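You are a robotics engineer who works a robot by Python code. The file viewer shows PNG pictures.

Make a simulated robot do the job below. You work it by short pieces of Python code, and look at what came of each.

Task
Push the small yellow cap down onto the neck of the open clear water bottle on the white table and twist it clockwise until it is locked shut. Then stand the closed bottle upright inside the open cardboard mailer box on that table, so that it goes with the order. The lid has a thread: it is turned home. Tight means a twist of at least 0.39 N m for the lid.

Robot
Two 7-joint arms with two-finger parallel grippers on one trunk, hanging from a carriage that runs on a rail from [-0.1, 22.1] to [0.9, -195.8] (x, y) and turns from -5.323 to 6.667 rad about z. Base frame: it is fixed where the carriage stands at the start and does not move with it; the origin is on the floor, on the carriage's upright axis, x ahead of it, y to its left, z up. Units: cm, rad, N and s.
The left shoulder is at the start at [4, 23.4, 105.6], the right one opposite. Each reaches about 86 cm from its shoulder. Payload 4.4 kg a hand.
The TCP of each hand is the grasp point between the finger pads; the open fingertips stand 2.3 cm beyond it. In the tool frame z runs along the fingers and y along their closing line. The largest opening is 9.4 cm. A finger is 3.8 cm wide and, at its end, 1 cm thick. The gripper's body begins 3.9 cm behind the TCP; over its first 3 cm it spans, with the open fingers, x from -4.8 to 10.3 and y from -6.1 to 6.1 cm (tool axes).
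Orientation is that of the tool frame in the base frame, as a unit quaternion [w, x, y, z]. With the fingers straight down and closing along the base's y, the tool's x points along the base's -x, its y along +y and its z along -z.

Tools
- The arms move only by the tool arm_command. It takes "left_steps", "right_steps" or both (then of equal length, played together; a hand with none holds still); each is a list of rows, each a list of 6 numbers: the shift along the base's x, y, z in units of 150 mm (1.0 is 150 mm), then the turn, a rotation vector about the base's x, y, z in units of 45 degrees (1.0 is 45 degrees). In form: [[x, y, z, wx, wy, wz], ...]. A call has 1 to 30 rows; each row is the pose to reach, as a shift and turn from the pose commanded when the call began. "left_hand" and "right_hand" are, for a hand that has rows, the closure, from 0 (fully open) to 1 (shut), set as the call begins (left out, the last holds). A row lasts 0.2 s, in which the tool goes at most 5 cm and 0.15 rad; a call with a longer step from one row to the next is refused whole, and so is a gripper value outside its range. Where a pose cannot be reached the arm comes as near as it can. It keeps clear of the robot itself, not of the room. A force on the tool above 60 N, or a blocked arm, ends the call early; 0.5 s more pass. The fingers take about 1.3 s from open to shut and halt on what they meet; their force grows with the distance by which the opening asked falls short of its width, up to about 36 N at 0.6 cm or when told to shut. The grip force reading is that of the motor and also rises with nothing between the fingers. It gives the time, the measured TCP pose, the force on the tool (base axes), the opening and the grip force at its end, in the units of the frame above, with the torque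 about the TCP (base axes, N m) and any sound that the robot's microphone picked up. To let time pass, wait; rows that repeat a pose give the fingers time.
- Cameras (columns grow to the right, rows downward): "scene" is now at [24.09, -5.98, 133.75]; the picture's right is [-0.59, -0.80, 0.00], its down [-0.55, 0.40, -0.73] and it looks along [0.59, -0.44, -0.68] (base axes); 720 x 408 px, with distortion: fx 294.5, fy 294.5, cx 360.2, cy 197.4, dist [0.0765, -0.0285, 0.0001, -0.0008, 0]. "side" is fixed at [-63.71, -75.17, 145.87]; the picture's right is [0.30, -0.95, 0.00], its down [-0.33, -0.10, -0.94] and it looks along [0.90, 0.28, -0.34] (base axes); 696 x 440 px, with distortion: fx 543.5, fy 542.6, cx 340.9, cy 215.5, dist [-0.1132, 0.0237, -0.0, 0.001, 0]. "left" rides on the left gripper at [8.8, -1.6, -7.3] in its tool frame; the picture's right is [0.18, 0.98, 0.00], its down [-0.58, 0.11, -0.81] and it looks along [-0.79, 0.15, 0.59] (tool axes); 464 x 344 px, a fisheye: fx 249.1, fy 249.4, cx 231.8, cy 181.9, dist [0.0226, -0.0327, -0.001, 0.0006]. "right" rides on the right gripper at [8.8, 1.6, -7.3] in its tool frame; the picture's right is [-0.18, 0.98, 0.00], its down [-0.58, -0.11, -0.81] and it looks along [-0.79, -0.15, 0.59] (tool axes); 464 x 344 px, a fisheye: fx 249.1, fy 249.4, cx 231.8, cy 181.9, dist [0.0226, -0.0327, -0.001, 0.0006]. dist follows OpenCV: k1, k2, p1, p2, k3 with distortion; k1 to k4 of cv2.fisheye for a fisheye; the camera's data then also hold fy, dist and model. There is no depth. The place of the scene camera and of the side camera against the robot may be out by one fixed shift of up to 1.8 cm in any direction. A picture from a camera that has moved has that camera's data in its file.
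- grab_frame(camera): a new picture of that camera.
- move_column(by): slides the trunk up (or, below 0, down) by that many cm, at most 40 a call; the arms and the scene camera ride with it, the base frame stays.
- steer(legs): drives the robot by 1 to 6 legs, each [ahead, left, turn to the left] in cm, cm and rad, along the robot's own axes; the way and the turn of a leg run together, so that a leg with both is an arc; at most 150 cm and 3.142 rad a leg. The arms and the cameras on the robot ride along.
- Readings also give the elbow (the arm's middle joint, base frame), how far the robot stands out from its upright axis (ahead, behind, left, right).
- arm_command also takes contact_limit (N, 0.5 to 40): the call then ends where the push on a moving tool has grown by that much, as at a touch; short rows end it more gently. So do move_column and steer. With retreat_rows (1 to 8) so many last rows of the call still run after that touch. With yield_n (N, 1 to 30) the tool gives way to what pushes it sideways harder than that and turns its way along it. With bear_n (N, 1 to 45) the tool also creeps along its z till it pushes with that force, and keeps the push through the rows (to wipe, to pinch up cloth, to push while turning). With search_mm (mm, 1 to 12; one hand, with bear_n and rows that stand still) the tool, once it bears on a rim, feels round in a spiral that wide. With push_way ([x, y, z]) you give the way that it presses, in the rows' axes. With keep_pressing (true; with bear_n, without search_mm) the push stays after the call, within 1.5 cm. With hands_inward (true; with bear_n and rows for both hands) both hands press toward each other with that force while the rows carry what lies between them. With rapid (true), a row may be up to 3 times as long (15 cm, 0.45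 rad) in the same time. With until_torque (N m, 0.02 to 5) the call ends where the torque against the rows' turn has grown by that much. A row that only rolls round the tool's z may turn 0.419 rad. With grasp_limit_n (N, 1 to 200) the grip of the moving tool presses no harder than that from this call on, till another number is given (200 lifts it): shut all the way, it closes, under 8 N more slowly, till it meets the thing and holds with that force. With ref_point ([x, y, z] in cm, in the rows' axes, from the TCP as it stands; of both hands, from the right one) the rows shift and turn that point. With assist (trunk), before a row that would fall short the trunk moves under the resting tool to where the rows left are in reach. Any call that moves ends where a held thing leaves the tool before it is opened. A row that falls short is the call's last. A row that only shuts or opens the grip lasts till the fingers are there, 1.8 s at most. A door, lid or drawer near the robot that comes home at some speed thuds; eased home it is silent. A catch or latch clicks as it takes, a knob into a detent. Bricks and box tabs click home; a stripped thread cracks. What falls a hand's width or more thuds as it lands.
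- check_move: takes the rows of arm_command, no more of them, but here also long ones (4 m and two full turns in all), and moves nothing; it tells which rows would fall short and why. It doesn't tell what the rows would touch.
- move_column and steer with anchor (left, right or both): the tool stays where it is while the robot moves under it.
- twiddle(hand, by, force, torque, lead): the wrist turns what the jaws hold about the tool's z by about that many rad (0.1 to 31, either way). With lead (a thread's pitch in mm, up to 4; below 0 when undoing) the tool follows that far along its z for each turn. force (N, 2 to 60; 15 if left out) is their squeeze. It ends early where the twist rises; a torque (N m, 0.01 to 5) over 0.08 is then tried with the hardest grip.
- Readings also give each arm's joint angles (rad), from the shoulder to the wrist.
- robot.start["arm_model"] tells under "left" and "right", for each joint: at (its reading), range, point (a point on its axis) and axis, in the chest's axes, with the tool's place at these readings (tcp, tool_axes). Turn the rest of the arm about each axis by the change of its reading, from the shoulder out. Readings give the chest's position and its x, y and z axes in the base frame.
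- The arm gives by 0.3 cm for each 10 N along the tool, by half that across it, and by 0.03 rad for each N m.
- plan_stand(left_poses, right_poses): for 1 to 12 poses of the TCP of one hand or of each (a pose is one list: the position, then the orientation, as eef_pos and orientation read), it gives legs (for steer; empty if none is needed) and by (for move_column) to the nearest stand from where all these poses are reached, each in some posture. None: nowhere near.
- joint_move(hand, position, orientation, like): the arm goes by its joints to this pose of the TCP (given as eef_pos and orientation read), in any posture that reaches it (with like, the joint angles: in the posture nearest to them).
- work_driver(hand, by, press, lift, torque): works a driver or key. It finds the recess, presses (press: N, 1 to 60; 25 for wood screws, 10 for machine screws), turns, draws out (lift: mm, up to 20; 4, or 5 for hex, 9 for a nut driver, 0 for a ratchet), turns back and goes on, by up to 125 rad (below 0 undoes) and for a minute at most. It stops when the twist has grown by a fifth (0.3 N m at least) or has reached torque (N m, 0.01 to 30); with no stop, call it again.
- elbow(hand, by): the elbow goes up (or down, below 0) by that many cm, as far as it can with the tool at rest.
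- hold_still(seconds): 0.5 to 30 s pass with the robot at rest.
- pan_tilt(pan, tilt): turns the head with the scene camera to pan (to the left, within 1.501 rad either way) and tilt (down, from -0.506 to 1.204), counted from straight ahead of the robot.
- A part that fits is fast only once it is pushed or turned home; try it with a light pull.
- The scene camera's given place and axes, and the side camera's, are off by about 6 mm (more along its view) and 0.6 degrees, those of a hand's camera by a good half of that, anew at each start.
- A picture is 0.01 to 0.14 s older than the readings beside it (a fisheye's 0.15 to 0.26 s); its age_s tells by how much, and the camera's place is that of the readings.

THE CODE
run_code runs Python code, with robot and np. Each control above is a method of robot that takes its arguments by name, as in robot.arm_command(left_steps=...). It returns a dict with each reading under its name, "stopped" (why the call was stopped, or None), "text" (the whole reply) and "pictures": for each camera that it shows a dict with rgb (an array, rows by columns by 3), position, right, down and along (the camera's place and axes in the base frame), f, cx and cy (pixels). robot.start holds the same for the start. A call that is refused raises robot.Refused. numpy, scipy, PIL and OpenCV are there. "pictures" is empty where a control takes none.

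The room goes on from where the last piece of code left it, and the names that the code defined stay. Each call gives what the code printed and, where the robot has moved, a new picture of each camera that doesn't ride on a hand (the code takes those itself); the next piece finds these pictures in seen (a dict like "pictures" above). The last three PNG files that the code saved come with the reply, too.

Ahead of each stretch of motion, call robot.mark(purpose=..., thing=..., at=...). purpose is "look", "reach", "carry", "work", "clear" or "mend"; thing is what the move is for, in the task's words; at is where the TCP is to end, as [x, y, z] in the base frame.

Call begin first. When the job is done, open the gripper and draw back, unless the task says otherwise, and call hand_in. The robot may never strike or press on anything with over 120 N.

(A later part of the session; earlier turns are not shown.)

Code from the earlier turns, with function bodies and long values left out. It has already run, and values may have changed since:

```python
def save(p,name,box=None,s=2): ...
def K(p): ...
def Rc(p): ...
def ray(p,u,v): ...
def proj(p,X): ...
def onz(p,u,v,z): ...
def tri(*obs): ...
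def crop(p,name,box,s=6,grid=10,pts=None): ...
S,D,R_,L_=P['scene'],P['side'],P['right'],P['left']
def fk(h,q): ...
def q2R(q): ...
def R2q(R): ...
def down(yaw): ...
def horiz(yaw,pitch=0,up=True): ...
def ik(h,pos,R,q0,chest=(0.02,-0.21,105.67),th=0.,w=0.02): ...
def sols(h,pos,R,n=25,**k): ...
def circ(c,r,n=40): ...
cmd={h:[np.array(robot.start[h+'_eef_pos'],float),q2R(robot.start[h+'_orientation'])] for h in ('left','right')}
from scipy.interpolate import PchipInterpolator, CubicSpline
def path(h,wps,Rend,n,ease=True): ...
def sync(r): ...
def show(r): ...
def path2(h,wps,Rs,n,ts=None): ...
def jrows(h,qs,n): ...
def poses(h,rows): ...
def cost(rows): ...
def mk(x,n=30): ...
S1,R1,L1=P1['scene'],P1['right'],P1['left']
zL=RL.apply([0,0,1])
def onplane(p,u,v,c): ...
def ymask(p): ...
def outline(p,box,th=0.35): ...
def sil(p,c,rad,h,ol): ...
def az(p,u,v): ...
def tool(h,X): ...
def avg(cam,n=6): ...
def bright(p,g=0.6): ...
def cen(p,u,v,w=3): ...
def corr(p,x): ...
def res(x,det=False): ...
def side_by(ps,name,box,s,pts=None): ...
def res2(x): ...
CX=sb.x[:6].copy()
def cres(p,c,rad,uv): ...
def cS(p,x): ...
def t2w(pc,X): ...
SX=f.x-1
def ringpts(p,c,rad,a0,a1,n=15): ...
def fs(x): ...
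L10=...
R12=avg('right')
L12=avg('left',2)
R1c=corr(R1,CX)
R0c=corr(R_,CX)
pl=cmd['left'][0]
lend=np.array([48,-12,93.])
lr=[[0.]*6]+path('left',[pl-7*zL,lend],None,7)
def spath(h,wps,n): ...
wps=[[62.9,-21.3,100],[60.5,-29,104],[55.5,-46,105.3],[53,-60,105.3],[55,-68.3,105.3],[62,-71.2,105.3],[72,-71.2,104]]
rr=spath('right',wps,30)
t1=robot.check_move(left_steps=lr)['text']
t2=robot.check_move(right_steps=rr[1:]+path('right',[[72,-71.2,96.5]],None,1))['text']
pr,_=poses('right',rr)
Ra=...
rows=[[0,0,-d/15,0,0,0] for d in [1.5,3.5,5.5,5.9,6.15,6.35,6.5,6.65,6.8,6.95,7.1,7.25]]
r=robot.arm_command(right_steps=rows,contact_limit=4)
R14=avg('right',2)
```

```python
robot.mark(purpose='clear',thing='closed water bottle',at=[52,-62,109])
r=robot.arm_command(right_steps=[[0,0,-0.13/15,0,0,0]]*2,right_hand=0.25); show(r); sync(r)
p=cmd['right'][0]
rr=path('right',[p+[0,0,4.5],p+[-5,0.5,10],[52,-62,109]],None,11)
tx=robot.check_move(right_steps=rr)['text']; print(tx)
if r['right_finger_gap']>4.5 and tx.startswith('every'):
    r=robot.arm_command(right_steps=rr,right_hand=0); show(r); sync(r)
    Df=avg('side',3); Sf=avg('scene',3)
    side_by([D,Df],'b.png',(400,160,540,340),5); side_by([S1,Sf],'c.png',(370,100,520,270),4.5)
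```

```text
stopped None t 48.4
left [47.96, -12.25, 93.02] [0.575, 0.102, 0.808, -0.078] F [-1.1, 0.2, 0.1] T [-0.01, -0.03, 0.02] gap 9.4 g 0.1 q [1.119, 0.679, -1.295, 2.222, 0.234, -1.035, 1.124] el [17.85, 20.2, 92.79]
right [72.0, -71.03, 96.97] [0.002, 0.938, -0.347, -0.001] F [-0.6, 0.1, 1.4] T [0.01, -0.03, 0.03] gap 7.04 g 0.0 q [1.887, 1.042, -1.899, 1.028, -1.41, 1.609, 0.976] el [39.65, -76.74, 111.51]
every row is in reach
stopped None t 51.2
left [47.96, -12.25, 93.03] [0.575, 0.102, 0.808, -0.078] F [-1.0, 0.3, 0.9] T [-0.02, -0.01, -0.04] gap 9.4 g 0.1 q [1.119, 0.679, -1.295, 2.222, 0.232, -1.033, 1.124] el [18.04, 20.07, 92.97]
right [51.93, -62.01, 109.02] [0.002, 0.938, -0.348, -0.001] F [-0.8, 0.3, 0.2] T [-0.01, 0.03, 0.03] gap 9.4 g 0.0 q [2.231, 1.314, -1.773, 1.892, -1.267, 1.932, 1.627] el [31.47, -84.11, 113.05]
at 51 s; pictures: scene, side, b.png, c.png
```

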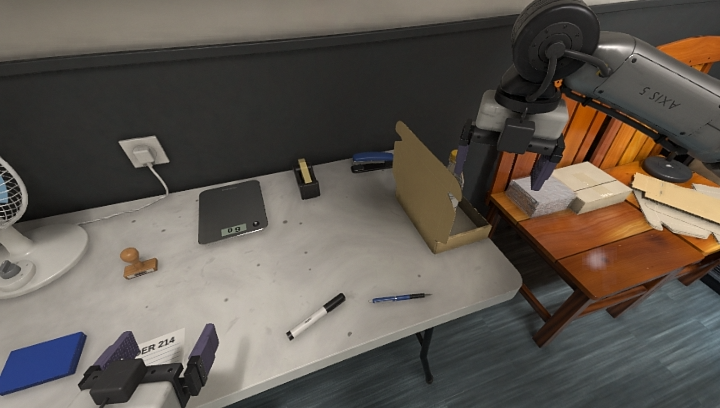

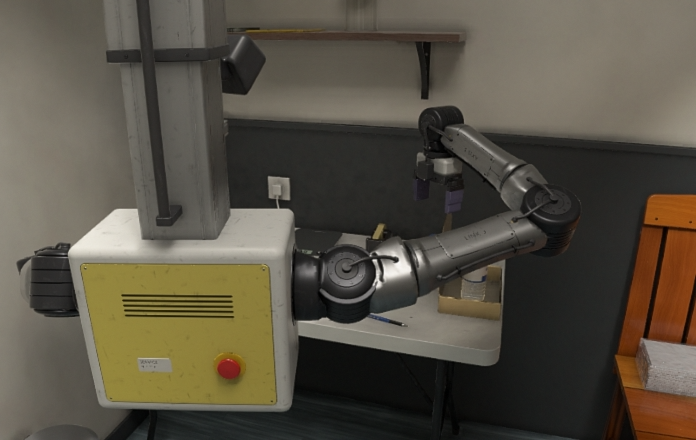

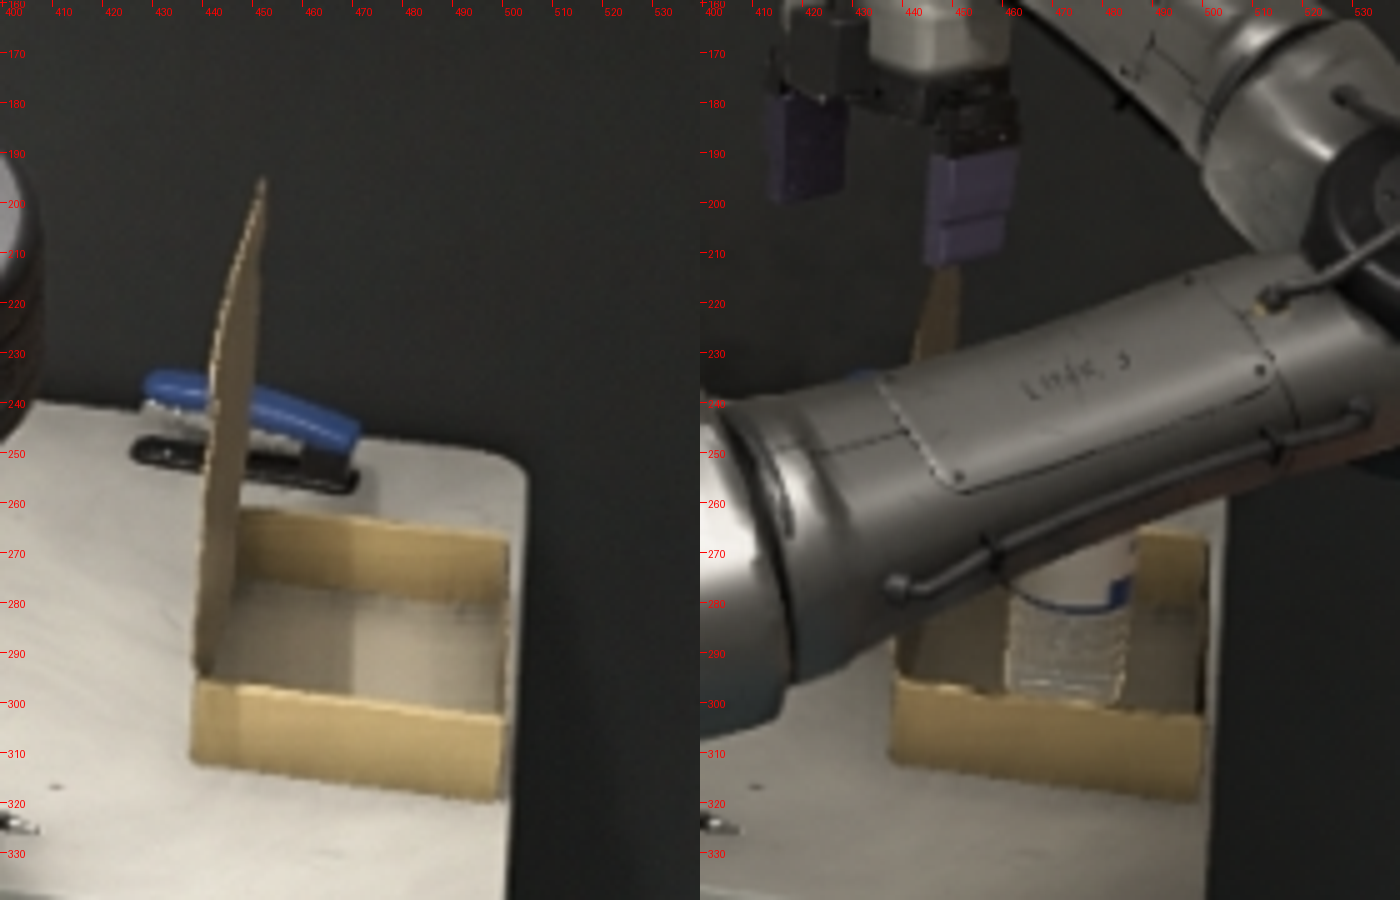

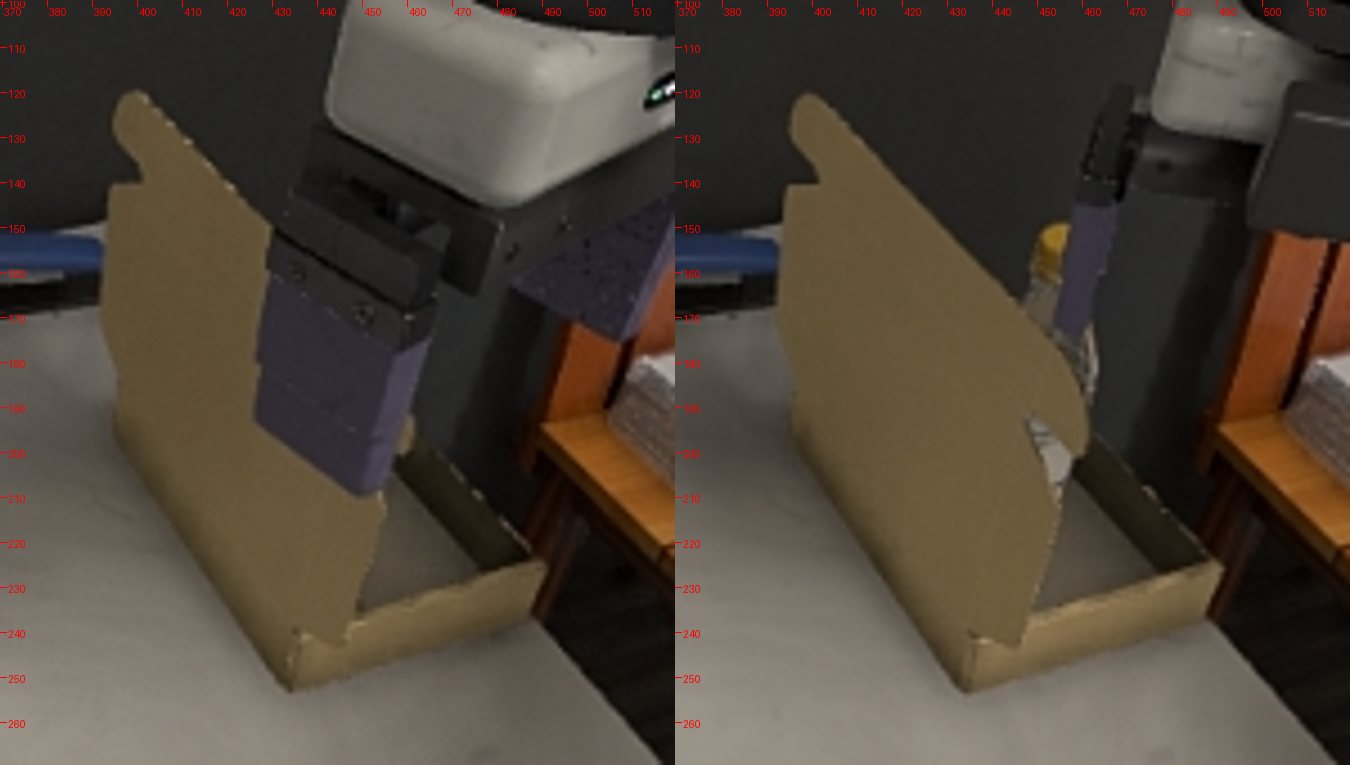

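Request:
hand_in()

```text
Handed in.
```

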